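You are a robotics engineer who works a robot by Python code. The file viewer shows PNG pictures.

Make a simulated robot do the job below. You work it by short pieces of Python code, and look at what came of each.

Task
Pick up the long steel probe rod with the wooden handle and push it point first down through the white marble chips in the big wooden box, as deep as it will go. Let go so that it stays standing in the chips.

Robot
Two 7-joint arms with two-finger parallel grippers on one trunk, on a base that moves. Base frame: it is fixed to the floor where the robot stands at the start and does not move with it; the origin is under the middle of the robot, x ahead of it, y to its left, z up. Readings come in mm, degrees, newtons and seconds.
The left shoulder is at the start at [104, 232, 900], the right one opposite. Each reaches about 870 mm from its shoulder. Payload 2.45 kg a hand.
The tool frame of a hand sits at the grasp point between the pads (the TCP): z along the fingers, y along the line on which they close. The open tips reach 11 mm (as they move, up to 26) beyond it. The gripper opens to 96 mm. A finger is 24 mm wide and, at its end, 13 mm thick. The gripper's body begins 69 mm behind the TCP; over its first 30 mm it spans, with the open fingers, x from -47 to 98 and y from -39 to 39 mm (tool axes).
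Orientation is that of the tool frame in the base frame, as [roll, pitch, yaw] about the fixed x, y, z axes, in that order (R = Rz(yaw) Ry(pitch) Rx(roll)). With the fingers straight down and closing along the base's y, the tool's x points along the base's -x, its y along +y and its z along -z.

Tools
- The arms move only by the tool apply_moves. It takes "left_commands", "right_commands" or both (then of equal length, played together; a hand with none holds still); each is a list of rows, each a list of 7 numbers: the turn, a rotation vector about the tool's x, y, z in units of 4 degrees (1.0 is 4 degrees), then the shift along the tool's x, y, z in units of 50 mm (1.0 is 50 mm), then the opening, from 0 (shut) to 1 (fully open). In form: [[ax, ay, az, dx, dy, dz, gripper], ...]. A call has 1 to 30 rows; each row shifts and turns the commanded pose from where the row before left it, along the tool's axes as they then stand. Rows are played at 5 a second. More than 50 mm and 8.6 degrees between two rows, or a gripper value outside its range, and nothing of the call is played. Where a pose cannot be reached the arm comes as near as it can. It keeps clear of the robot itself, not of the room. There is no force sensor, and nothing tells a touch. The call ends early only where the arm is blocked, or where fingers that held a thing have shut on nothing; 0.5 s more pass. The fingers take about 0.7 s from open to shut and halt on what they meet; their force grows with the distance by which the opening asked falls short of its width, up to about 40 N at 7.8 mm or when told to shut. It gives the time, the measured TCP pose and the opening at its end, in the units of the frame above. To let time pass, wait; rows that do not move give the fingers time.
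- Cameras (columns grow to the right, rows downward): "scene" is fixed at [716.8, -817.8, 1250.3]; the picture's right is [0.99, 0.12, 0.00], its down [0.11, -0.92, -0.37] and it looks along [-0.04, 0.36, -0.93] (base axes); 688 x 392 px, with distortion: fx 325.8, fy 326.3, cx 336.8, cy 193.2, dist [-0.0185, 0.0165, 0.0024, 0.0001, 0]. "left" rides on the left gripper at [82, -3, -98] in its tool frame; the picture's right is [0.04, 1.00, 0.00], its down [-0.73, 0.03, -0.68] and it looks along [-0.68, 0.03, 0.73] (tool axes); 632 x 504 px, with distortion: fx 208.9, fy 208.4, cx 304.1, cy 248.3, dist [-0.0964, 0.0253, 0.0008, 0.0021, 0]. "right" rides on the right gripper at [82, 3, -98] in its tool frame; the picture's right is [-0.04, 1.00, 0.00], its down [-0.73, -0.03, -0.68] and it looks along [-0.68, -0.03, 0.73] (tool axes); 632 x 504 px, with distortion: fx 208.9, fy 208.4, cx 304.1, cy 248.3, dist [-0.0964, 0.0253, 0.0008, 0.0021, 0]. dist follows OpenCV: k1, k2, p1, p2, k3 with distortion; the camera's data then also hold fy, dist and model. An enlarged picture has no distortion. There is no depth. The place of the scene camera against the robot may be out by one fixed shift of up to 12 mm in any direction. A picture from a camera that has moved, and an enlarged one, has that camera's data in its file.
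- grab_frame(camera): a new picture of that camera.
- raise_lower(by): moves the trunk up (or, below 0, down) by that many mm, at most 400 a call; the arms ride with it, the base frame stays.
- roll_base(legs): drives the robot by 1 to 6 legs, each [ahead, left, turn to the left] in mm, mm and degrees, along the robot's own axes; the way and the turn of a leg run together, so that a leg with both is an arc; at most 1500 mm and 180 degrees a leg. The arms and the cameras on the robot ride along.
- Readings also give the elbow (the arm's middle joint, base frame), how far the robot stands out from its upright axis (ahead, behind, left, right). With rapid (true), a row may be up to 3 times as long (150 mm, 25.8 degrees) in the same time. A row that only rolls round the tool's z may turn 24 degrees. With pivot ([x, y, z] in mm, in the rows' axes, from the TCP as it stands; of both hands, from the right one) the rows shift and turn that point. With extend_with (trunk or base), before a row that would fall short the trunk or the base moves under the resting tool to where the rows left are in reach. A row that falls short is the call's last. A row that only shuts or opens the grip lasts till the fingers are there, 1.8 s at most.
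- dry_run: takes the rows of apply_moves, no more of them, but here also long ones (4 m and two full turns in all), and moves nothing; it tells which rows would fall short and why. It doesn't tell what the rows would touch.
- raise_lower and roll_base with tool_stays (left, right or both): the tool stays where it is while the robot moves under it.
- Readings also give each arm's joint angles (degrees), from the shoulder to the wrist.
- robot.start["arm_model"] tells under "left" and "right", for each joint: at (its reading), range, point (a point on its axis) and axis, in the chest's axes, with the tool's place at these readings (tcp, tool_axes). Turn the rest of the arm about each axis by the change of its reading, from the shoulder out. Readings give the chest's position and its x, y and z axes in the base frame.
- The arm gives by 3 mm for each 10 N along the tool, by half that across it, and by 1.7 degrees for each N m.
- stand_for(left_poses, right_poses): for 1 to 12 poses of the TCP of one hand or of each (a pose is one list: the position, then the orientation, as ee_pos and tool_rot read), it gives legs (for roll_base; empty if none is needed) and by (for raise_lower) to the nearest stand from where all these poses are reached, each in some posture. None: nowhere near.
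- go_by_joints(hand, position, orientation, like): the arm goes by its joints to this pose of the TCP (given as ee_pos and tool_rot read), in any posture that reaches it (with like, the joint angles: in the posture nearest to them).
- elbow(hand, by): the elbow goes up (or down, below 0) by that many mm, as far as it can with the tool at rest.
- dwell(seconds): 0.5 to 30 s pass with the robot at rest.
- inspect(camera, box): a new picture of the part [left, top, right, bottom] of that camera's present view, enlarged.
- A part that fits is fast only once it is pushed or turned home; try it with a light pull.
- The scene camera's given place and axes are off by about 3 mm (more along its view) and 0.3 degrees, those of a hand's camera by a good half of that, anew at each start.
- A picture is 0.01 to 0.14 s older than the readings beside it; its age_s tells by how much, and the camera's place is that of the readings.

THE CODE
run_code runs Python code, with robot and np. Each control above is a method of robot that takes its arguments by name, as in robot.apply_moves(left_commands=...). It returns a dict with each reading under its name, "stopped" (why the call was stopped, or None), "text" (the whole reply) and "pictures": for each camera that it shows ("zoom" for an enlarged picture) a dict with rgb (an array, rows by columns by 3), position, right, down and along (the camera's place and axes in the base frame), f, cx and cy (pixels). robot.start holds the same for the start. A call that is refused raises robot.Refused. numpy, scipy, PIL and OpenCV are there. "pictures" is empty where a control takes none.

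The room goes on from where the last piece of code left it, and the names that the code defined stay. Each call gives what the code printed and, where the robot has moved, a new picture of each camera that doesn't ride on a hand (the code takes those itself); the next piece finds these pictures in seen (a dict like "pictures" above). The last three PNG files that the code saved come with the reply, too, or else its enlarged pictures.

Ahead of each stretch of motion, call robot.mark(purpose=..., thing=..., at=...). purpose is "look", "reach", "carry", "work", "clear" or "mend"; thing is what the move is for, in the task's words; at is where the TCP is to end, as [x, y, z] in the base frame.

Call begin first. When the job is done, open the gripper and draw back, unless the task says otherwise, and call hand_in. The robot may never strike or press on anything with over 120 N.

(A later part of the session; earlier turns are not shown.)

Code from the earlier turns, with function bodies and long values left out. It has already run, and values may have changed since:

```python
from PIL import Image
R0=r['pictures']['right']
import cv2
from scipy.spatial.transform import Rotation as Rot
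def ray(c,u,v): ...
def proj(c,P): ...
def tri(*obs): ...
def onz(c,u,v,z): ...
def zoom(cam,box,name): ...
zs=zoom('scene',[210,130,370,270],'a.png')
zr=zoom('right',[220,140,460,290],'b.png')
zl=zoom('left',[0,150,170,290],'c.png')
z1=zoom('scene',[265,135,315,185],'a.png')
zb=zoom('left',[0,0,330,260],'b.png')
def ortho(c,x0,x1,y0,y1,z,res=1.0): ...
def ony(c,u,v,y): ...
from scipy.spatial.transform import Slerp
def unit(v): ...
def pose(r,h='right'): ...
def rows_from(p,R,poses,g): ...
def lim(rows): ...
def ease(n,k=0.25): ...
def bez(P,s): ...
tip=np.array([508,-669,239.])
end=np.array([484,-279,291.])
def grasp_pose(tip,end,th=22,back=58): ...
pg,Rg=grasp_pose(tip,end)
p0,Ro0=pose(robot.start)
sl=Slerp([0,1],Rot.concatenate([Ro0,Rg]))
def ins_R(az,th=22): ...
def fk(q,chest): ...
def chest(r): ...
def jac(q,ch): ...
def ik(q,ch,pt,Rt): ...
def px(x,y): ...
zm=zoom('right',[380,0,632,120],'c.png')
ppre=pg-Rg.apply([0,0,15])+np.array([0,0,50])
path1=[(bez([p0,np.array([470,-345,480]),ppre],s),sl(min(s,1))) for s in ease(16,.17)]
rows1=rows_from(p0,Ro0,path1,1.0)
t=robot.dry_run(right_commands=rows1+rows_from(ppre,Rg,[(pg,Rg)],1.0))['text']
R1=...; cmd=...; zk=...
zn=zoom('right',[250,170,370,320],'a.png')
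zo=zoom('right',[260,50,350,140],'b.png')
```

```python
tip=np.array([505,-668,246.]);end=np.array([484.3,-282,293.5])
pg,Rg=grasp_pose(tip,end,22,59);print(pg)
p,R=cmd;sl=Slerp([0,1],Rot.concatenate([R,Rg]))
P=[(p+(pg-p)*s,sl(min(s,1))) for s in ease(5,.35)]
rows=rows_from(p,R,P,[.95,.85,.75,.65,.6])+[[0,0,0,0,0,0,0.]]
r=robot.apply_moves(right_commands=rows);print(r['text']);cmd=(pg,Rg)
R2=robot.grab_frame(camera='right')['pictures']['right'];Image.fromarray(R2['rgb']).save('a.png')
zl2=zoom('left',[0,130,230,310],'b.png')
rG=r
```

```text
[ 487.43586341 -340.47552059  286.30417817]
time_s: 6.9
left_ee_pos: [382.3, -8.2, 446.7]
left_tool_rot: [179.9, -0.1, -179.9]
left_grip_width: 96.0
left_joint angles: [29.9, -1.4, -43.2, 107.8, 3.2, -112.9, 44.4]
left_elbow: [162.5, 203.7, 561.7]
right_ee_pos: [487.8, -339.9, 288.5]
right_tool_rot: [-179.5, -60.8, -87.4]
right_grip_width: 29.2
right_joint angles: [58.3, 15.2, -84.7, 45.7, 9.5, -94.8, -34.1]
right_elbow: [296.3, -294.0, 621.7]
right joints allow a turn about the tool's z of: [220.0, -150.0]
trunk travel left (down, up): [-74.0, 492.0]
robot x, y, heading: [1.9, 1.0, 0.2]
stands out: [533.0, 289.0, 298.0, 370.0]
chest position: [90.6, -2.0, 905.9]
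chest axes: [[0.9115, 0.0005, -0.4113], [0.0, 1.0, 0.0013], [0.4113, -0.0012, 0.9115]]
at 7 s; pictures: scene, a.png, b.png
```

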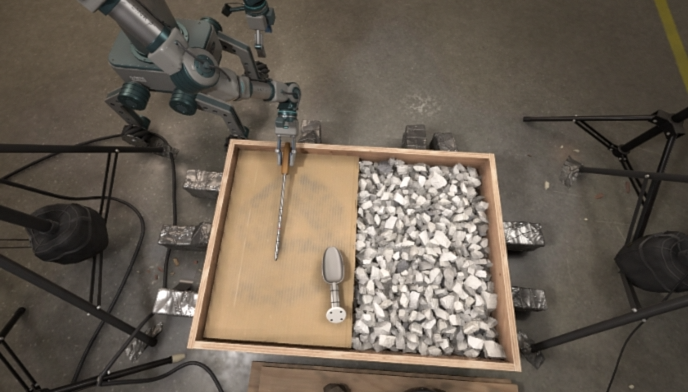

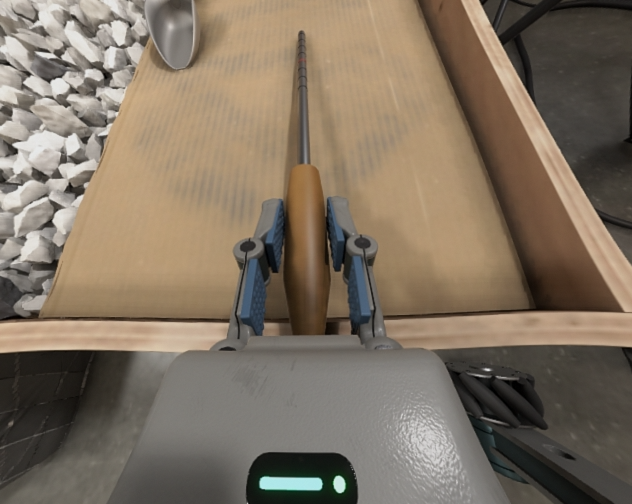

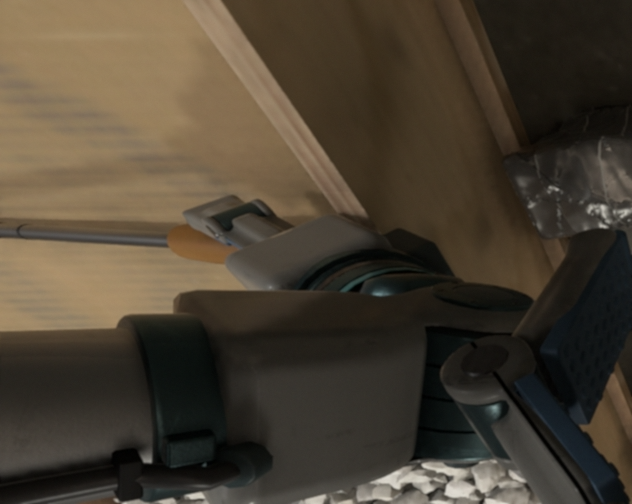

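```python
zt0=robot.inspect(camera='right',box=[255,15,350,110])['pictures']['zoom'];Image.fromarray(zt0['rgb']).save('c.png')
pm,Rm=pose(rG)
tipT=Rm.inv().apply(np.array([504.5,-668,248])-pm);endT=Rm.inv().apply(np.array([484.3,-282.5,295])-pm);print(tipT,endT,np.degrees(np.arctan2((tipT-endT)[0],(tipT-endT)[2])))
p,R=cmd;Ri=ins_R(-35);sl=Slerp([0,1],Rot.concatenate([R,Ri]))
b=np.array([155,62,0.])
t0=p+R.apply(tipT);t1=np.array([835,-440,285.])-b
P=[]
for s in ease(20,.25):
    Q=sl(min(s,1));P.append((bez([t0,t0+[10,40,75],t1+[-70,-10,25],t1],s)-Q.apply(tipT),Q))
rows=rows_from(p,R,P,0.);print(lim(rows));print(np.array([x[0] for x in P]).round(0)[::2])
t=robot.dry_run(right_commands=rows)['text'];print(t)
if t.startswith('every row'):
    robot.mark(purpose='carry',thing='probe rod, upright over the marble chips',at=[float(v) for v in (P[-1][0]+b).round()])
    r=robot.apply_moves(right_commands=rows);print(r['text'],P[-1][0],P[-1][1].as_euler('xyz',degrees=True));cmd=P[-1];rL=r
    R3=robot.grab_frame(camera='right')['pictures']['right'];Image.fromarray(R3['rgb']).save('a.png')
    zt1=zoom('right',[255,15,350,110],'b.png')
```

```text
[124.91821637   0.87580575 306.53453669] [-22.37778135   0.42684614 -53.36958595] 22.257545582790662
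(np.float64(9.45), np.float64(47.3), 20)
[[ 491. -340.  289.]
 [ 520. -335.  315.]
 [ 578. -331.  368.]
 [ 642. -338.  435.]
 [ 691. -357.  497.]
 [ 721. -387.  550.]
 [ 730. -422.  590.]
 [ 719. -459.  613.]
 [ 697. -488.  619.]
 [ 682. -502.  616.]]
every row is in reach
Traceback (most recent call last):
  File "code15", line 15, in <module>
    r=robot.apply_moves(right_commands=rows);print(r['text'],P[-1][0],P[-1][1].as_euler('xyz',degrees=True));cmd=P[-1];rL=r
Refused: row 6 steps farther than a row can; nothing moved
at 7 s; pictures: scene, c.png
```

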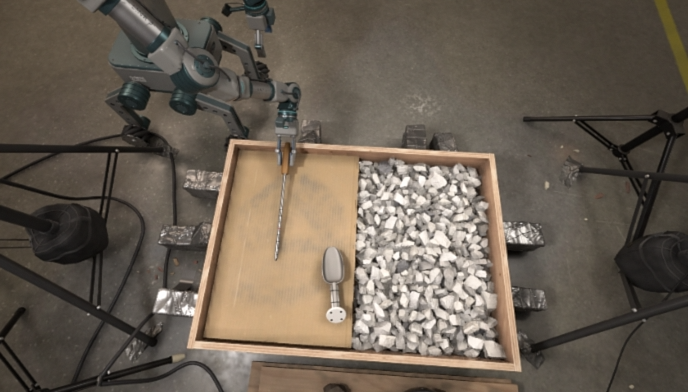

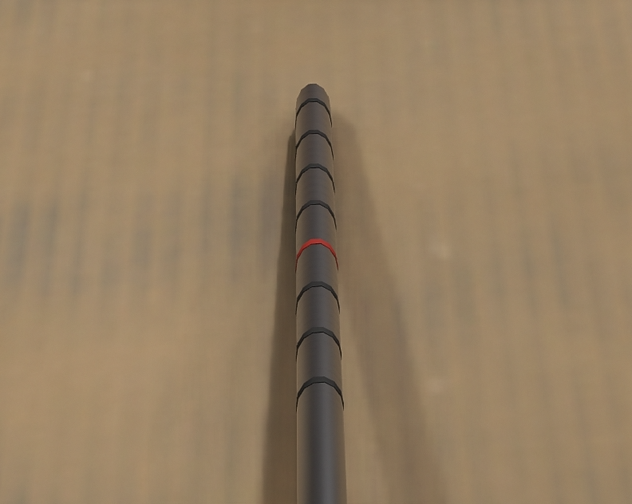

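```python
pe=t1-Ri.apply(tipT)
P=[(bez([p,p+[0,0,150],pe+[-25,75,10],pe],s),sl(min(s,1))) for s in ease(23,.22)]
rows=rows_from(p,R,P,0.);L=lim(rows);print(L);T=np.array([x[0]+x[1].apply(tipT) for x in P]);print(T.round(0))
print(robot.dry_run(right_commands=rows)['text'])
```

```text
(np.float64(7.9), np.float64(29.3), 23)
[[ 501. -669.  248.]
 [ 493. -668.  251.]
 [ 480. -668.  256.]
 [ 464. -666.  262.]
 [ 446. -662.  269.]
 [ 431. -656.  276.]
 [ 421. -649.  281.]
 [ 416. -639.  284.]
 [ 415. -629.  287.]
 [ 420. -617.  289.]
 [ 429. -604.  289.]
 [ 443. -590.  290.]
 [ 461. -576.  290.]
 [ 483. -563.  290.]
 [ 508. -549.  289.]
 [ 536. -537.  289.]
 [ 567. -526.  288.]
 [ 599. -517.  288.]
 [ 628. -510.  287.]
 [ 651. -506.  286.]
 [ 667. -503.  286.]
 [ 677. -502.  285.]
 [ 680. -502.  285.]]
every row is in reach
at 7 s; pictures: scene
```

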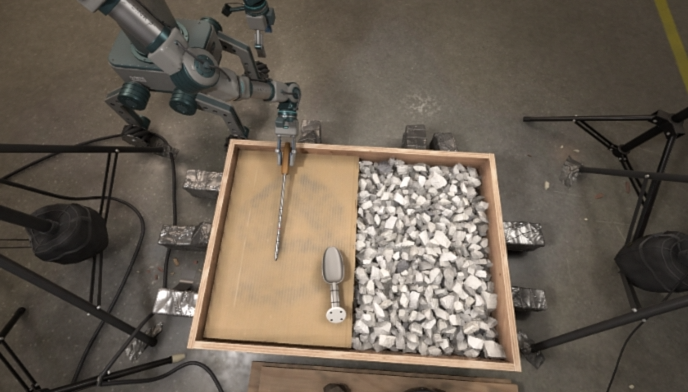

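```python
sp=ease(25,.17);sr=np.r_[0,0,ease(23,.22)]
P=[(bez([p,p+[0,0,130],pe+[-15,85,0],pe],s),sl(min(u,1))) for s,u in zip(sp,sr)]
rows=rows_from(p,R,P,0.);L=lim(rows);print(L);T=np.array([x[0]+x[1].apply(tipT) for x in P]);print(T.round(0)[::2])
t=robot.dry_run(right_commands=rows)['text'];print(t)
if t.startswith('every row') and L[0]<8.6 and T[6:,2].min()>275:
    robot.mark(purpose='carry',thing='probe rod, upright over the marble chips',at=[float(v) for v in (P[-1][0]+b).round()])
    r=robot.apply_moves(right_commands=rows);print(r['text'],P[-1][0],P[-1][1].as_euler('xyz',degrees=True));cmd=P[-1];rL=r
    R3=robot.grab_frame(camera='right')['pictures']['right'];Image.fromarray(R3['rgb']).save('a.png')
    zt1=zoom('right',[255,15,350,110],'b.png')
    L3=robot.grab_frame(camera='left')['pictures']['left'];Image.fromarray(L3['rgb']).save('c.png')
```

```text
(np.float64(7.9), np.float64(25.3), 25)
[[ 504. -669.  249.]
 [ 503. -669.  266.]
 [ 488. -671.  291.]
 [ 463. -670.  305.]
 [ 441. -657.  307.]
 [ 435. -636.  304.]
 [ 447. -609.  299.]
 [ 475. -579.  292.]
 [ 518. -550.  287.]
 [ 572. -524.  284.]
 [ 630. -507.  284.]
 [ 668. -503.  285.]
 [ 680. -502.  285.]]
every row is in reach
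time_s: 12.7
left_ee_pos: [382.3, -8.2, 446.6]
left_tool_rot: [179.9, -0.1, -179.9]
left_grip_width: 96.0
left_joint angles: [29.8, -1.2, -43.1, 108.0, 3.3, -112.9, 44.3]
left_elbow: [159.1, 203.8, 560.8]
right_ee_pos: [680.1, -501.9, 618.8]
right_tool_rot: [-179.8, 22.3, 144.9]
right_grip_width: 29.2
right_joint angles: [66.9, 40.4, -16.7, 75.2, 30.4, -92.6, 35.1]
right_elbow: [305.7, -446.7, 726.5]
right joints allow a turn about the tool's z of: [190.0, -220.0]
trunk travel left (down, up): [-74.0, 492.0]
robot x, y, heading: [1.9, 1.0, 0.2]
stands out: [713.0, 289.0, 297.0, 536.0]
chest position: [90.5, -3.0, 906.3]
chest axes: [[0.9113, 0.0012, -0.4117], [0.0, 1.0, 0.0029], [0.4117, -0.0027, 0.9113]] [ 680.31049878 -503.28657499  616.00906078] [180.  22. 145.]
at 13 s; pictures: scene, a.png, b.png, c.png
```

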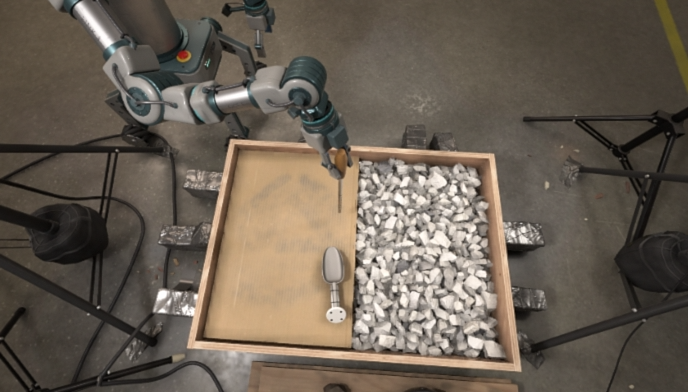

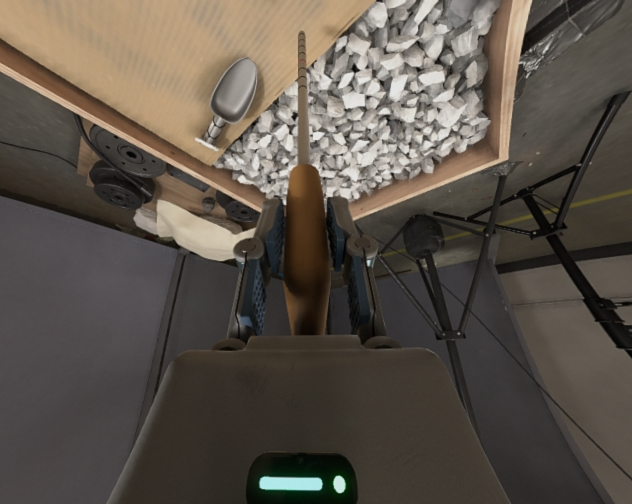

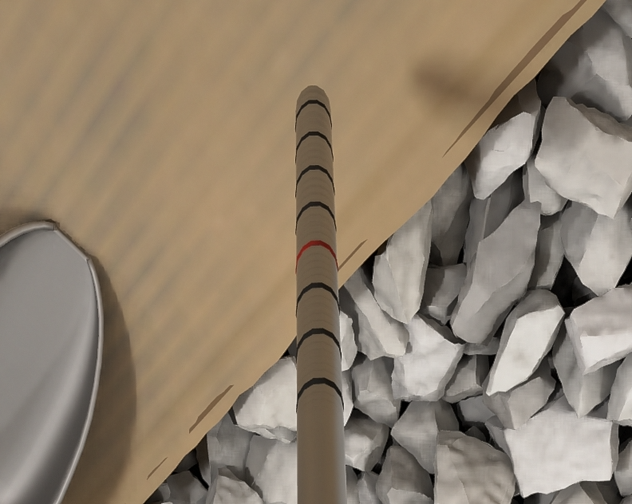

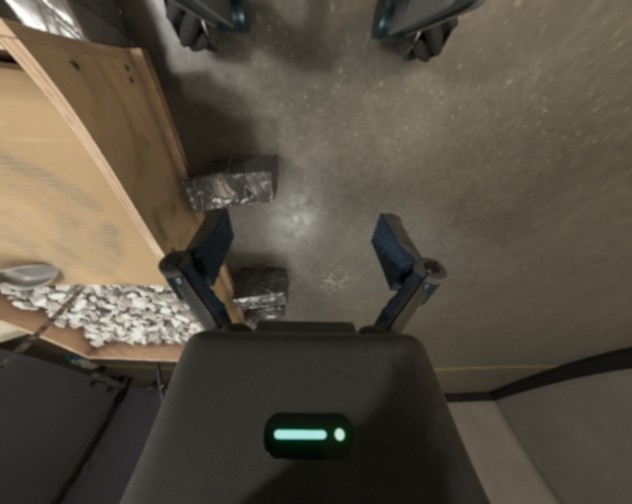

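```python
def play(p,R,rows):
    for w in rows:
        p=p+R.apply(np.array(w[3:6])*50);R=R*Rot.from_rotvec(np.array(w[:3])*4,degrees=True)
    return p,R
a=play(*pose(rG),rows);print('from measured',a[0],a[1].as_euler('xyz',degrees=True))
zq3=robot.inspect(camera='right',box=[320,10,460,120])['pictures']['zoom']
r=robot.roll_base(legs=[[155,62,0]]);print(r['text']);rB=r
R4=robot.grab_frame(camera='right')['pictures']['right'];Image.fromarray(R4['rgb']).save('a.png')
zq4=zoom('right',[240,0,370,100],'b.png')
L4=robot.grab_frame(camera='left')['pictures']['left'];Image.fromarray(L4['rgb']).save('c.png')
```

```text
from measured [ 679.23839848 -504.00892558  618.39843006] [179.67317653  22.07229764 144.84459709]
time_s: 14.7
left_ee_pos: [536.9, 53.4, 447.2]
left_tool_rot: [179.9, -0.1, -179.9]
left_grip_width: 96.0
left_joint angles: [29.8, -1.2, -43.1, 107.9, 3.2, -112.9, 44.3]
left_elbow: [312.8, 265.3, 560.6]
right_ee_pos: [833.1, -440.9, 619.3]
right_tool_rot: [-179.9, 21.9, 145.0]
right_grip_width: 29.2
right_joint angles: [67.0, 40.4, -16.7, 75.0, 30.5, -92.8, 35.0]
right_elbow: [460.5, -385.5, 722.9]
trunk travel left (down, up): [-75.0, 492.0]
robot x, y, heading: [149.9, 62.7, -0.3]
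stands out: [712.0, 306.0, 297.0, 536.0]
chest position: [244.2, 58.7, 906.7]
chest axes: [[0.9114, 0.0013, -0.4115], [-0.0001, 1.0, 0.0029], [0.4115, -0.0027, 0.9114]]
at 15 s; pictures: scene, a.png, b.png, c.png
```

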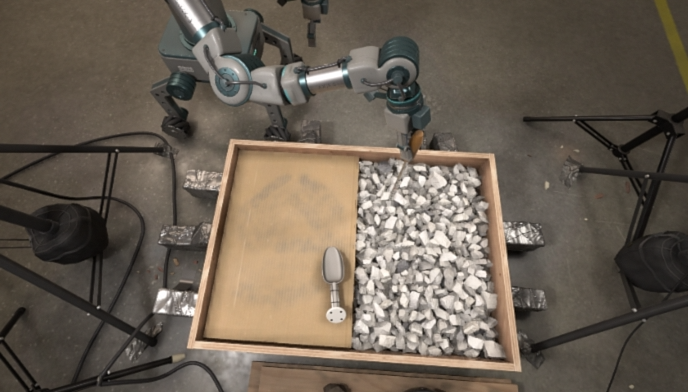

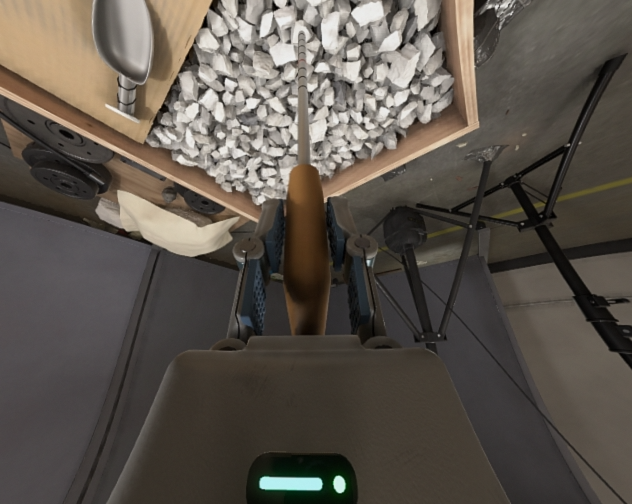

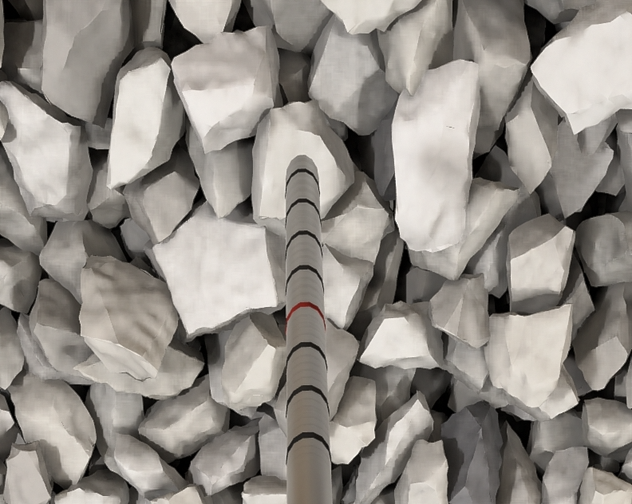

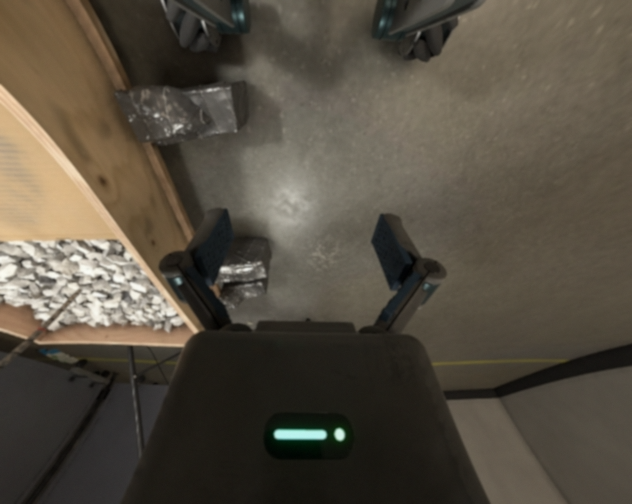

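```python
pm,Rm=pose(rB);tw=pm+Rm.apply(tipT);ew=pm+Rm.apply(endT);print(tw,ew)
from scipy.ndimage import gaussian_filter as gf
X0,X1,Y0,Y1=770,940,-530,-370
zs_=np.arange(140,256,2.);sc=[];cols=[]
def nrm(a):
    a=a-gf(a,4);return a/np.sqrt(gf(a*a,4)+9)
for z in zs_:
    A=ortho(zq4,X0,X1,Y0,Y1,z,.7);B=ortho(zq3,X0,X1,Y0,Y1,z,.7)
    sc.append(gf(nrm(A.mean(2))*nrm(B.mean(2)),4));cols.append(A)
sc=np.array(sc);k=sc.argmax(0);H=zs_[k]
hm=cv2.applyColorMap(((H-140)/116*255).astype('u1'),cv2.COLORMAP_JET)[:,:,::-1].copy();hm[sc.max(0)<.35]=0
def grid(im,res):
    im=im.copy()
    for x in range(780,940,20):
        cv2.putText(im,str(x),(int((x-X0)/res)-12,12),0,.4,(255,0,0),1)
        for y in range(-520,-370,20): cv2.circle(im,(int((x-X0)/res),int((Y1-y)/res)),2,(255,0,0),-1)
    for y in range(-520,-370,20):cv2.putText(im,str(y),(0,int((Y1-y)/res)),0,.4,(255,0,0),1)
    return im
o=grid(ortho(zq4,X0,X1,Y0,Y1,212,.28),.28)
Image.fromarray(np.hstack([o,grid(cv2.resize(hm,o.shape[1::-1],interpolation=0),.28)])).save('a.png')
print(np.percentile(H[sc.max(0)>.5],[5,25,50,75,95]))
zs4=robot.inspect(camera='scene',box=[350,130,450,225])['pictures']['zoom'];zl4=robot.inspect(camera='left',box=[0,260,130,380])['pictures']['zoom']
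for z,nm in((zs4,'b.png'),(zl4,'c.png')):
    im=z['rgb'].copy()
    for u in proj(z,[tw+(ew-tw)*s for s in(0,.25,.5,.7)]):cv2.circle(im,tuple(int(v) for v in u),2,(0,255,0),-1)
    Image.fromarray(im).save(nm)
```

```text
[ 832.00972061 -439.72053695  288.29219019] [ 834.10028661 -440.96561405  677.1641091 ]
[176. 216. 228. 236. 244.]
at 15 s; pictures: a.png, b.png, c.png
```

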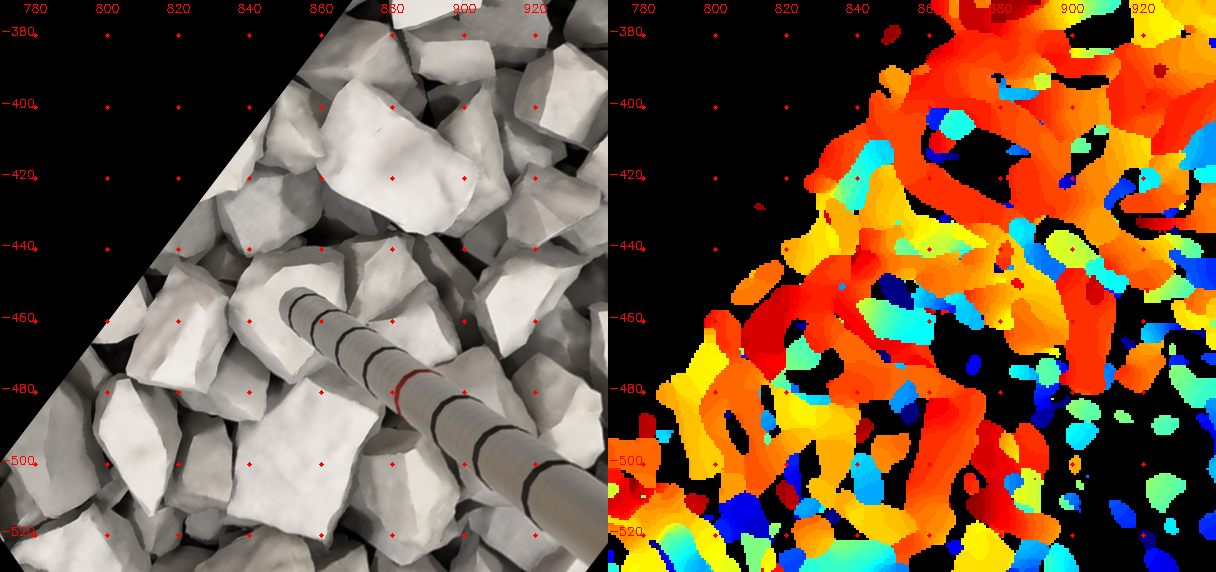

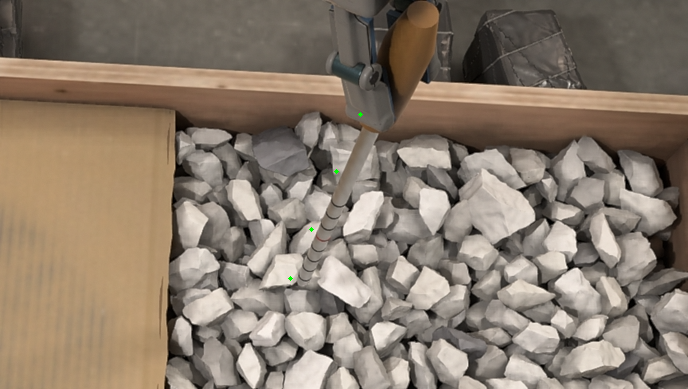

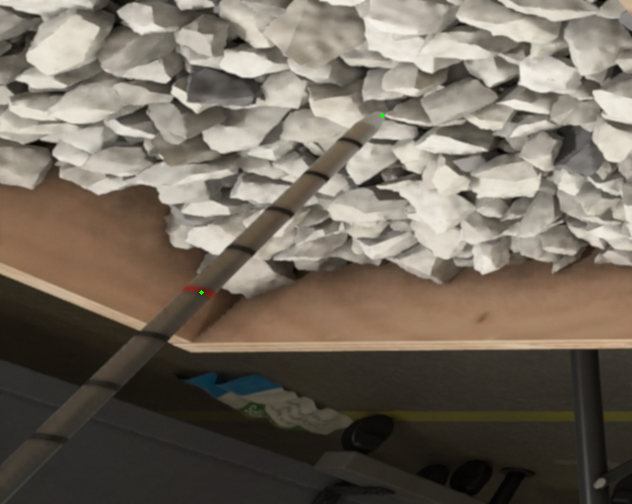

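```python
z=robot.inspect(camera='right',box=[265,0,345,55])['pictures']['zoom']
im=np.clip((z['rgb']/255.)**.6*255,0,255).astype('u1').copy()
for c,col in(((829,-443),(255,0,0)),((858,-436),(0,255,0))):
    for u in proj(z,[[*c,h] for h in(240,220,200,180,160,140)]):cv2.circle(im,tuple(int(v) for v in u),2,col,-1)
Image.fromarray(im).save('a.png')
z=robot.inspect(camera='scene',box=[370,188,425,220])['pictures']['zoom']
im=np.clip((z['rgb']/255.)**.6*255,0,255).astype('u1').copy()
off=np.array([7,0,-5.])
for c,col in(((829,-443),(255,0,0)),((858,-436),(0,255,0))):
    for u in proj(z,[np.array([*c,h])+off for h in(240,220,200,180,160,140)]):cv2.circle(im,tuple(int(v) for v in u),2,col,-1)
cv2.circle(im,tuple(int(v) for v in proj(z,tw+off)[0]),2,(0,0,255),-1)
Image.fromarray(im).save('b.png')
for c in((829,-443),(858,-436)):
    P=[(np.array([*c,h])-Rm.apply(tipT),Rm) for h in(250,200,150,120,100,80,50)]
    print(robot.dry_run(right_commands=rows_from(pm,Rm,P,0.))['text'])
```

```text
every row is in reach
right hand would fall short: row 7 (row 7: the arm is stretched; short by 7.0 mm and 0.0 degrees; the last pose is in reach with the trunk moved by -50.0 mm; with extend_with the robot looks for a place from which the rows are in reach)
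at 15 s; pictures: scene, a.png, b.png
```

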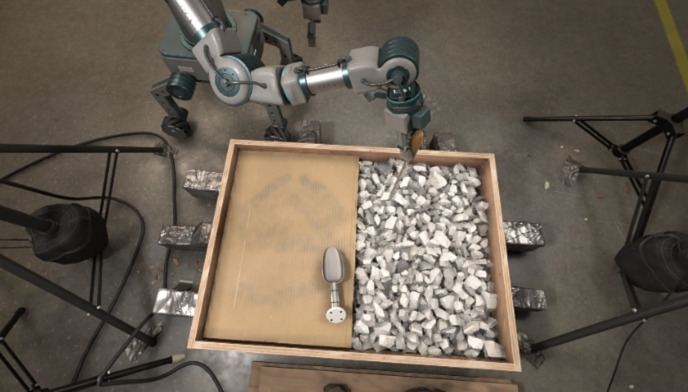

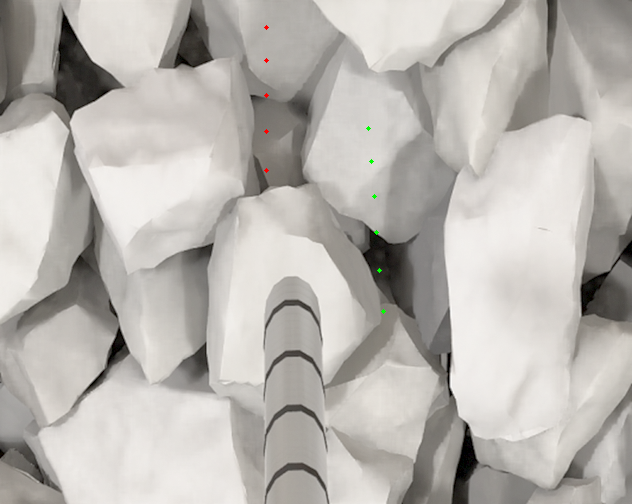

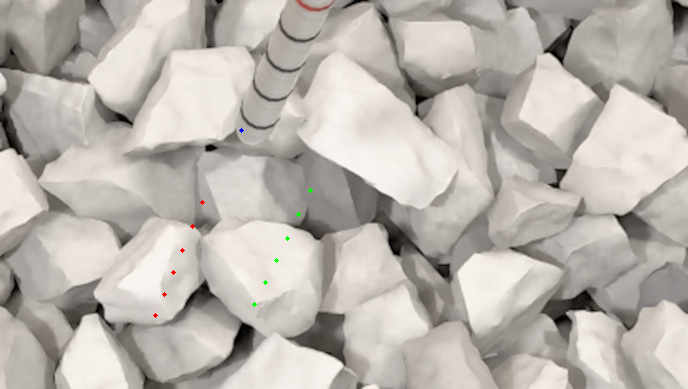

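```python
Rv=Rm
robot.mark(purpose='work',thing='push the probe rod down through the marble chips',at=[832.,-443.,452.])
log=[]
def status(r):
    pm,Rm=pose(r);t=pm+Rm.apply(tipT);lag=pm-cmd[0];rv=(Rm*cmd[1].inv()).as_rotvec(degrees=True)
    log.append((r['time_s'],pm,Rm,cmd));print('t',r['time_s'],'tip',t.round(1),'lag',lag.round(1),'rot',rv.round(1),'w',r['right_grip_width'],r['stopped'],r['chest position'],r['robot x, y, heading']);return t,lag
def go(P,g=0.):
    global cmd,r
    rows=rows_from(*cmd,P,g);r=robot.apply_moves(right_commands=rows);cmd=P[-1];return status(r)
cmd=(pm,Rv)
tg=np.array([831,-442,212.])-Rv.apply(tipT)
t,lag=go([(pm+(tg-pm)*s,Rv) for s in(.12,.34,.56,.74,.88,1.)])
for i in range(6):
    if lag[2]>5 or r['stopped']:break
    d=min(18,20-lag[2]);p=cmd[0];tz=t[2]
    t,lag=go([(p-[0,0,d*s],Rv) for s in(1/3,2/3,1)])
    if tz-t[2]<d*.6:break
zt2=zoom('right',[255,15,350,110],'a.png')
zl5=zoom('left',[20,250,130,340],'b.png')
```

```text
t 16.2 tip [ 830.8 -441.6  210.9] lag [ 0.3  0.1 -1.1] rot [ 0.1  0.1 -0. ] w 29.2 None [244.2, 58.7, 906.7] [149.9, 62.5, -0.3]
t 17.3 tip [ 831.6 -439.9  194.7] lag [0.  1.2 0.7] rot [ 0.2 -0.1  0.1] w 29.2 None [245.0, 60.3, 906.0] [149.8, 62.5, -0.3]
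t 18.2 tip [ 835.4 -445.7  186.2] lag [ 1.7 -0.5 10.2] rot [-0.6 -0.5 -0.1] w 29.2 None [243.6, 60.9, 907.2] [149.9, 62.6, -0.3]
at 19 s; pictures: scene, a.png, b.png
```

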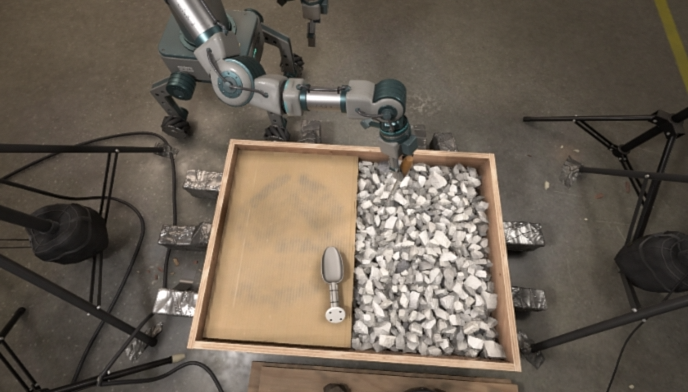

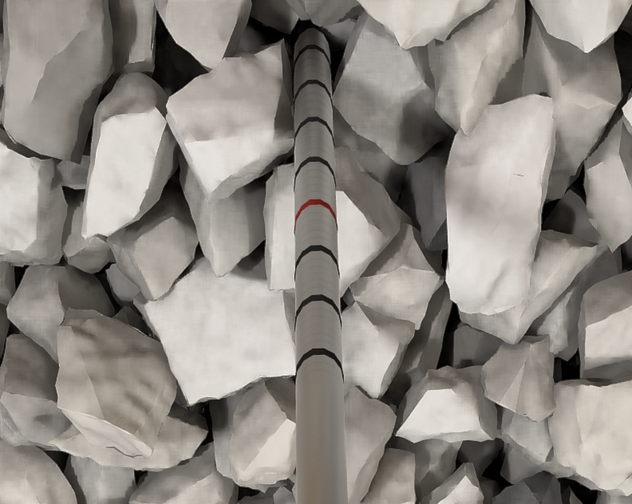

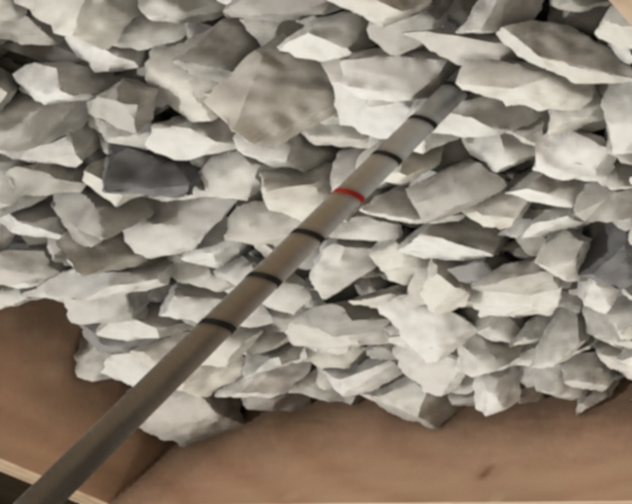

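```python
from scipy.ndimage import label
def redpx(z):
    a=z['rgb'].astype(float);m=(a[...,0]>1.7*a[...,1])&(a[...,0]>1.7*a[...,2])&(a[...,0]>55)&(abs(a[...,1]-a[...,2])<18)
    l,n=label(cv2.dilate(m.astype('u1'),np.ones((5,5))))
    if n==0:return None
    k=np.argmax([(m&(l==i+1)).sum() for i in range(n)])+1;v,u=np.nonzero(m&(l==k));return u,v
def red3d(zr_,zl_):
    u,v=redpx(zr_);uc=(u.min()+u.max())/2;vc=v[abs(u-uc)<3].mean()
    u2,v2=redpx(zl_);uc2=(u2.min()+u2.max())/2;vc2=v2[abs(u2-uc2)<3].mean()
    cams=[]
    for z,a,b_ in((zr_,uc,vc),(zl_,uc2,vc2)):
        o,d=ray(z,a,b_);h=unit([d[0],d[1],0]);z2_=dict(z);z2_['position']=o+6*h;cams.append((z2_,a,b_))
    return tri(*cams)
red0,e=red3d(zq4,zl4);pB,RB=pose(rB);redT0=RB.inv().apply(red0-pB);print(red0,e,redT0,np.linalg.norm(redT0))
def rodpose(zr_,zl_):
    pm,Rm=pose(r);red,e=red3d(zr_,zl_);rT=Rm.inv().apply(red-pm);d=unit(red-pm)
    tp=red+d*99
    print('red',red,e,'in tool',rT.round(1),'len',np.linalg.norm(rT).round(1),'ang',np.degrees(np.arctan2(rT[0],rT[2])).round(1),'tip',tp.round(1),'tcp',pm,'tilt',np.degrees(np.arccos(-d[2])).round(1))
    return tp
tp=rodpose(zt2,zl5)
z=zoom('right',[275,0,330,50],'a.png');z=zoom('scene',[365,180,425,220],'b.png')
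print(r['text'])
```

```text
[ 834.3 -443.   385.6] [1.3, 1.3] [ 85.13760951  -0.65205311 217.65271024] 233.71251571107607
red [ 832.6 -445.2  282.3] [1.2, 1.2] in tool [ 90.4  -0.8 216.8] len 234.9 ang 22.6 tip [ 832.1 -445.8  183.3] tcp [ 833.8 -443.7  517.2] tilt 0.5
time_s: 18.2
left_ee_pos: [535.3, 53.8, 447.2]
left_tool_rot: [179.9, -0.1, -179.9]
left_grip_width: 96.0
left_joint angles: [29.8, -1.3, -43.1, 107.6, 3.3, -112.7, 44.3]
left_elbow: [312.8, 265.3, 560.6]
right_ee_pos: [833.8, -443.7, 517.2]
right_tool_rot: [-179.7, 22.6, 145.0]
right_grip_width: 29.2
right_joint angles: [61.1, 36.7, -17.6, 65.5, 27.0, -78.5, 34.0]
right_elbow: [449.7, -365.2, 693.9]
right joints allow a turn about the tool's z of: [190.0, -220.0]
trunk travel left (down, up): [-75.0, 492.0]
robot x, y, heading: [149.9, 62.6, -0.3]
stands out: [712.0, 306.0, 298.0, 540.0]
chest position: [243.6, 60.9, 907.2]
chest axes: [[0.9127, 0.0002, -0.4086], [0.0001, 1.0, 0.0006], [0.4086, -0.0006, 0.9127]]
at 22 s; pictures: a.png, b.png
```

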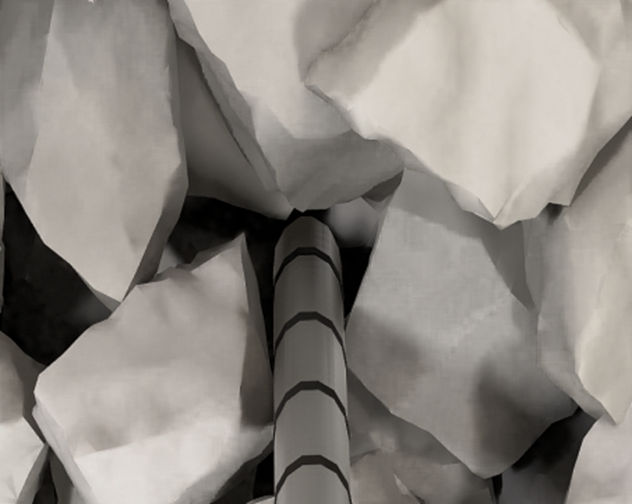

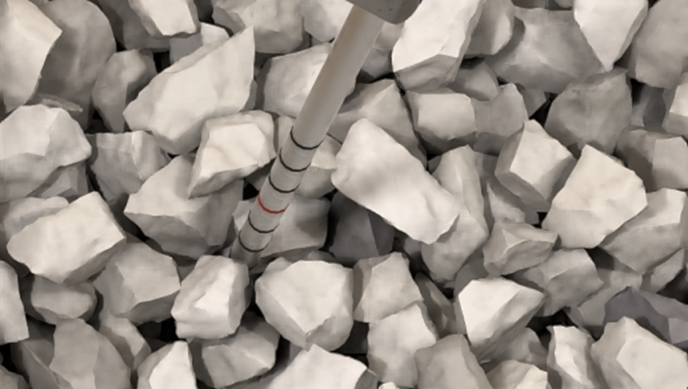

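```python
def stir(dz,n=16,per=8,amp=3.,tw=12.,shift=(0,0)):
    p,R=cmd;t0=p+R.apply(tipT);P=[]
    for i in range(1,n+1):
        env=min(1,i/2,(n-i)/2);ph=2*np.pi*i/per
        Q=Rot.from_rotvec([amp*env*np.cos(ph),amp*env*np.sin(ph),0],degrees=True)*Rot.from_euler('z',tw*env*np.sin(ph),degrees=True)*R
        s=min(1,i/(n*.6));P.append((t0+np.array([shift[0]*s,shift[1]*s,-dz*s])-Q.apply(tipT),Q))
    return P
def look():
    global zt2,zl5
    zt2=zoom('right',[250,0,355,110],'a.png');zl5=zoom('left',[20,245,135,335],'b.png');zoom('scene',[355,170,435,225],'c.png')
    try:return rodpose(zt2,zl5)
    except Exception as e:print('no red',e)
P=stir(7);rows=rows_from(*cmd,P,0.);print(lim(rows));tx=robot.dry_run(right_commands=rows)['text'];print(tx)
if tx.startswith('every'):
    t,lag=go(P);tp=look()
```

```text
(np.float64(8.84), np.float64(13.5), 16)
every row is in reach
Traceback (most recent call last):
  File "code23", line 16, in <module>
    t,lag=go(P);tp=look()
          ~~^^^
  File "code21", line 10, in go
    rows=rows_from(*cmd,P,g);r=robot.apply_moves(right_commands=rows);cmd=P[-1];return status(r)
                               ~~~~~~~~~~~~~~~~~^^^^^^^^^^^^^^^^^^^^^
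Refused: row 4 steps farther than a row can; nothing moved
at 26 s; pictures: scene
```

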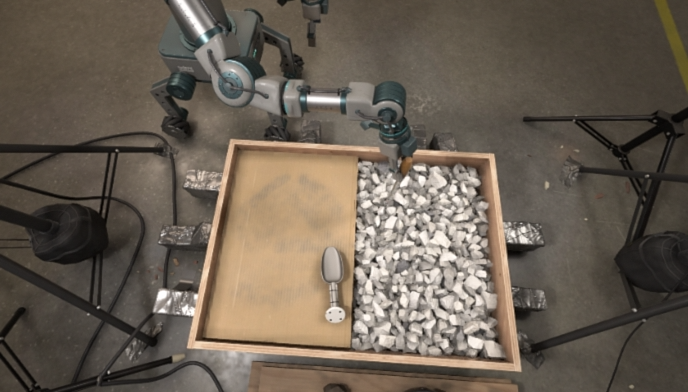

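```python
P=stir(7,tw=10);t,lag=go(P);tp=look()
```

```text
t 33.0 tip [ 831.  -443.   168.9] lag [ 0.6 -0.1 -0.1] rot [-0.2  0.1 -0.4] w 29.2 None [244.4, 59.3, 906.1] [149.8, 62.6, -0.3]
red [ 830.2 -446.4  267.2] [1.6, 1.6] in tool [ 87.   -2.8 215.8] len 232.7 ang 22.0 tip [ 829.1 -447.7  168.2] tcp [ 832.7 -443.3  499.9] tilt 1.0
at 34 s; pictures: scene, a.png, b.png, c.png
```

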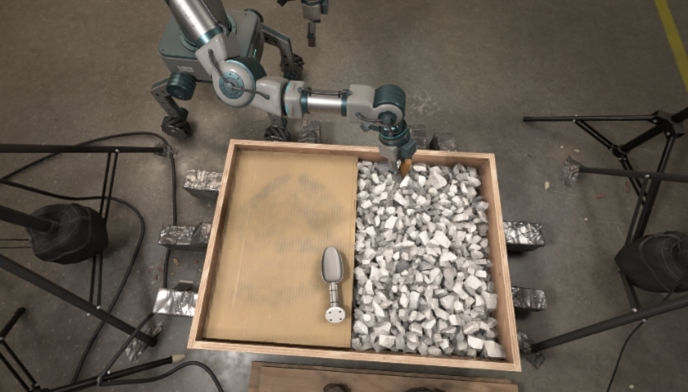

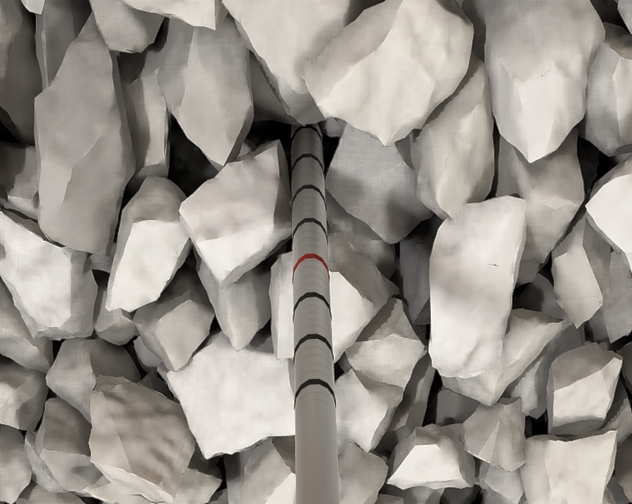

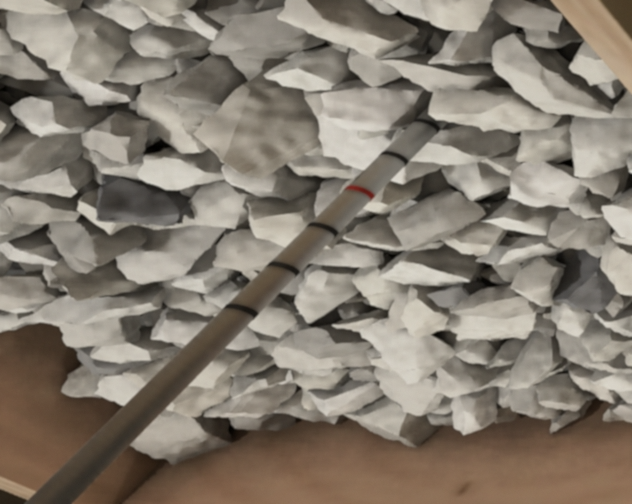

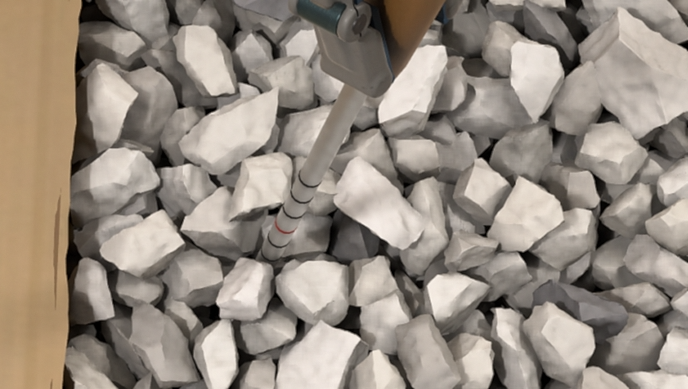

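```python
def push():
    global t,lag
    for i in range(6):
        if lag[2]>7 or r['stopped']:break
        d=min(18,19-lag[2]);p,R=cmd;tz=t[2]
        t,lag=go([(p-[0,0,d*s],R) for s in(1/3,2/3,1)])
push();tp=look()
```

```text
t 38.0 tip [ 832.5 -443.2  154.9] lag [0.7 0.7 3.9] rot [-0.3 -0.1 -0.3] w 29.2 None [243.6, 60.0, 906.7] [149.9, 62.6, -0.3]
t 39.1 tip [ 841.2 -445.5  152. ] lag [ 4.8  0.9 16.1] rot [-0.8 -0.9 -0. ] w 29.2 None [241.0, 63.6, 906.8] [149.9, 62.6, -0.3]
red [ 831.5 -445.2  249.6] [0.0, 0.0] in tool [ 94.1  -4.7 213.6] len 233.5 ang 23.8 tip [ 829.2 -446.4  150.6] tcp [ 836.9 -442.3  483. ] tilt 1.5
at 40 s; pictures: scene, a.png, b.png, c.png
```

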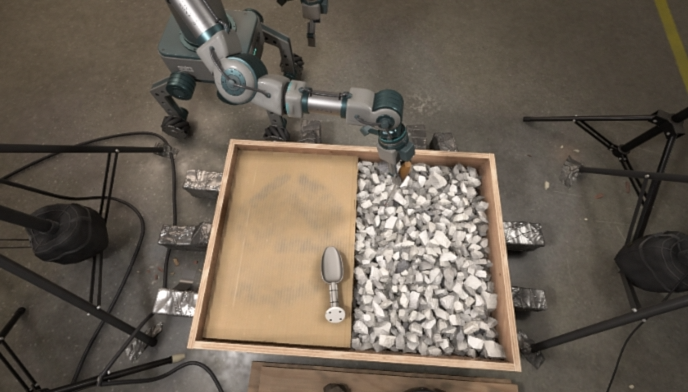

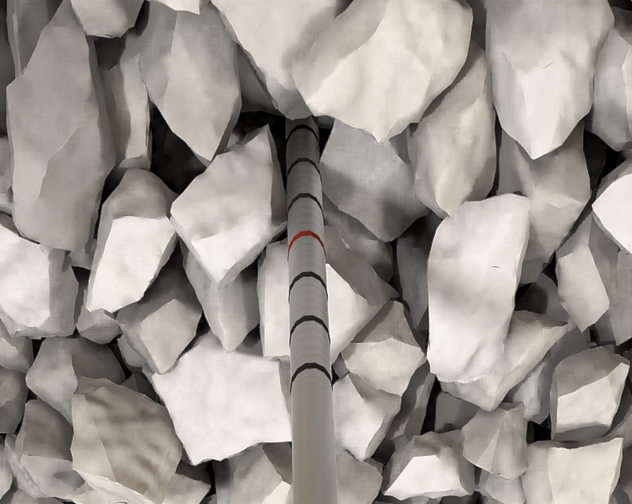

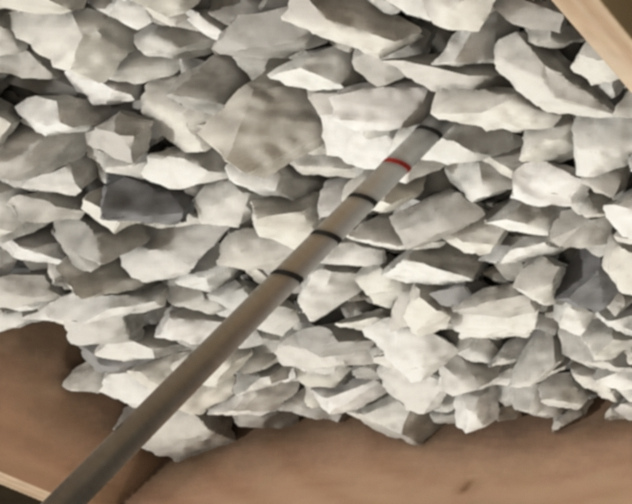

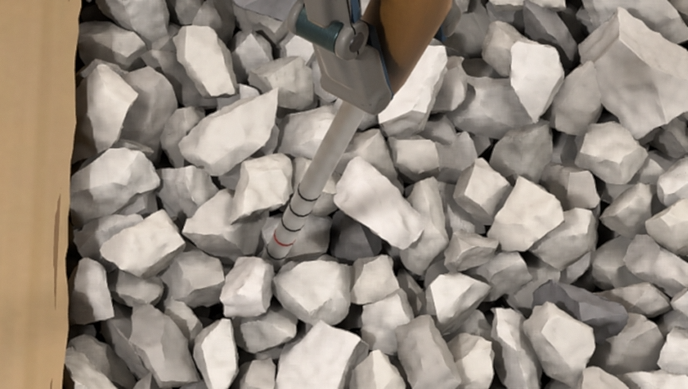

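```python
P=stir(0,amp=3.5,tw=10,shift=(-2,-2));print(lim(rows_from(*cmd,P,0.)));t,lag=go(P);tp=look()
```

```text
(np.float64(7.63), np.float64(15.9), 16)
t 46.8 tip [ 836.8 -447.3  148.9] lag [ 2.4 -0.8 13. ] rot [-0.4 -0.9  0.1] w 29.2 None [240.9, 61.6, 907.0] [149.8, 62.6, -0.3]
red [ 832.4 -445.8  248.9] [0.7, 0.7] in tool [ 90.1  -0.3 212.7] len 231.0 ang 22.9 tip [ 832.4 -445.7  149.9] tcp [ 832.5 -446.   479.9] tilt 0.1
at 47 s; pictures: scene, a.png, b.png, c.png
```

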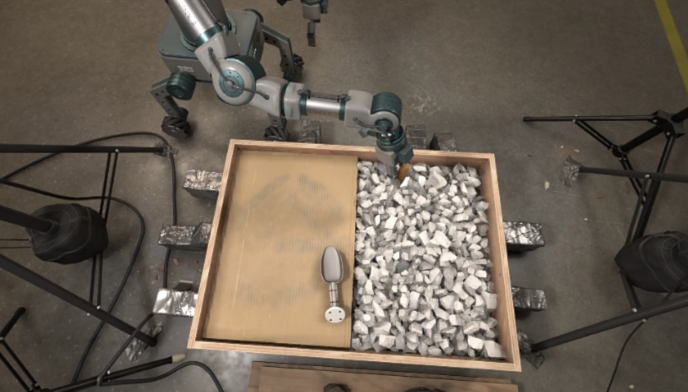

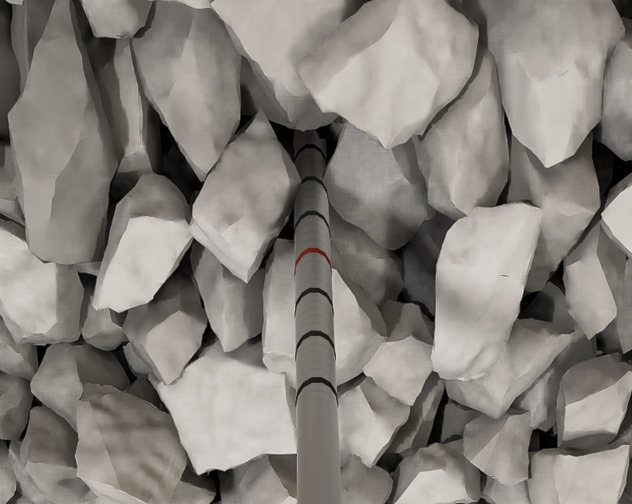

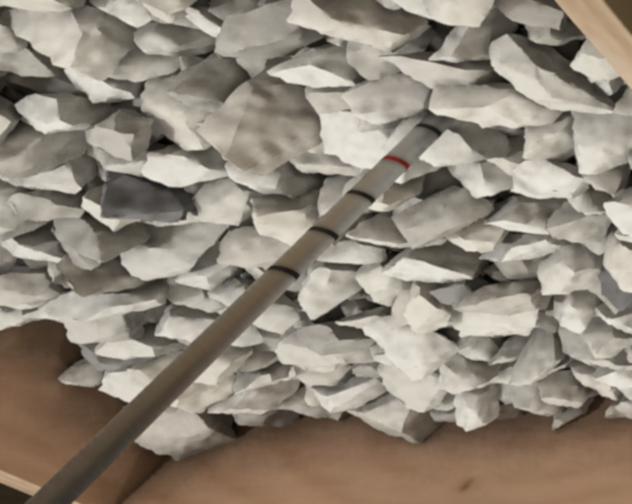

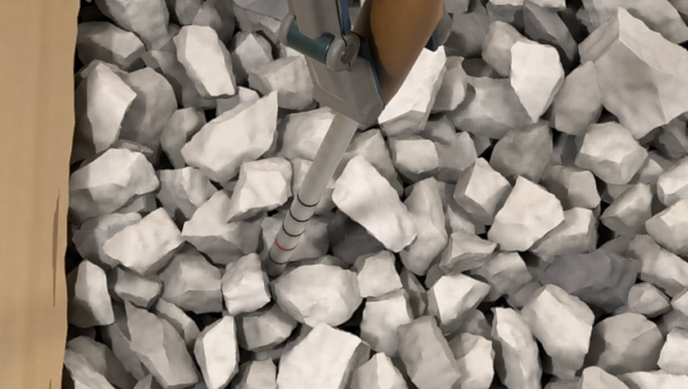

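```python
def bright(cam,box,name,n=4,g=.45):
    zz=[robot.inspect(camera=cam,box=box)['pictures']['zoom'] for _ in range(n)]
    a=np.mean([q['rgb'].astype(float) for q in zz],0);Image.fromarray(np.clip((a/255)**g*255,0,255).astype('u1')).save(name);return zz[0]
zh1=bright('right',[275,5,330,55],'a.png')
print('rim',ony(zb,37,64,-282),'wall foot',ony(zb,245,93,-282),'plate corner',tri((zb,268,92),(R1,444,324)),tri((zb,268,92),(zm,162,262)))
print('wall thickness',onz(zm,296,258,277),onz(zm,283,287,277),onz(zm,254,263,277))
zw=bright('left',[40,0,240,200],'b.png',2,.6)
Image.fromarray(cv2.resize(R1['rgb'][270:360,400:570],None,fx=4,fy=4,interpolation=cv2.INTER_CUBIC)).save('c.png')
print(proj(zh1,[tp,tp+[0,0,20],tp+[0,0,40]]))
```

```text
rim [ 281.3 -282.   273.7] wall foot [ 280.2 -282.   122.1] plate corner (array([ 276.2, -267.6,  120.3]), [3.7, 3.7]) (array([ 278.1, -264.8,  119.7]), [0.7, 0.7])
wall thickness [ 278.4 -283.   277. ] [ 288.4 -283.1  277. ] [ 279.3 -301.6  277. ]
[[297.15177651 214.20710687]
 [298.27876094 273.38169031]
 [299.48089357 336.50208099]]
at 51 s; pictures: a.png, b.png, c.png
```

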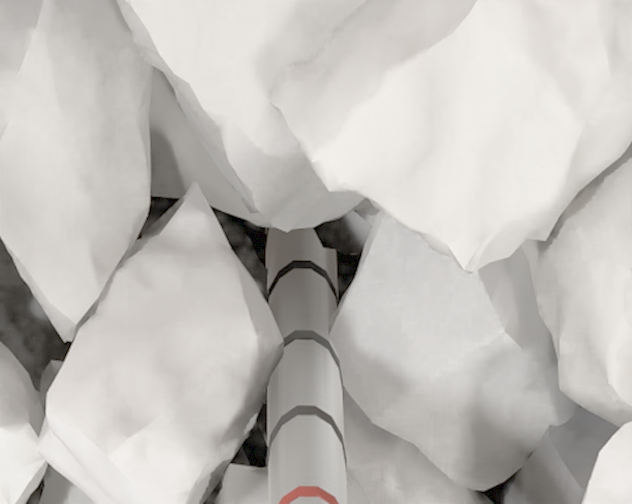

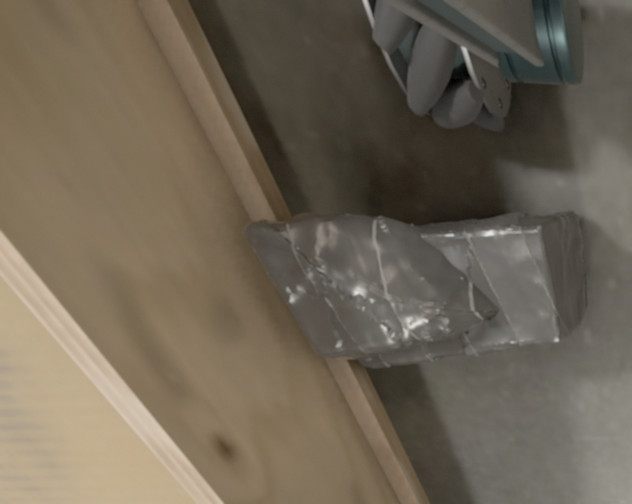

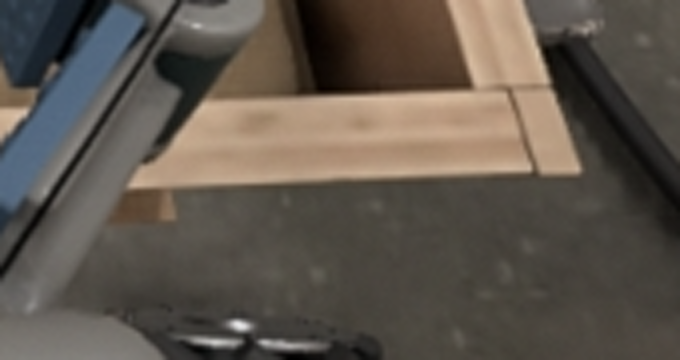

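```python
zh2=bright('right',[250,10,310,58],'a.png',3,.4)
zh3=bright('right',[215,0,400,130],'b.png',2,.5)
zh4=bright('scene',[350,215,465,280],'c.png',2,.5)
```

```text
at 56 s; pictures: a.png, b.png, c.png
```

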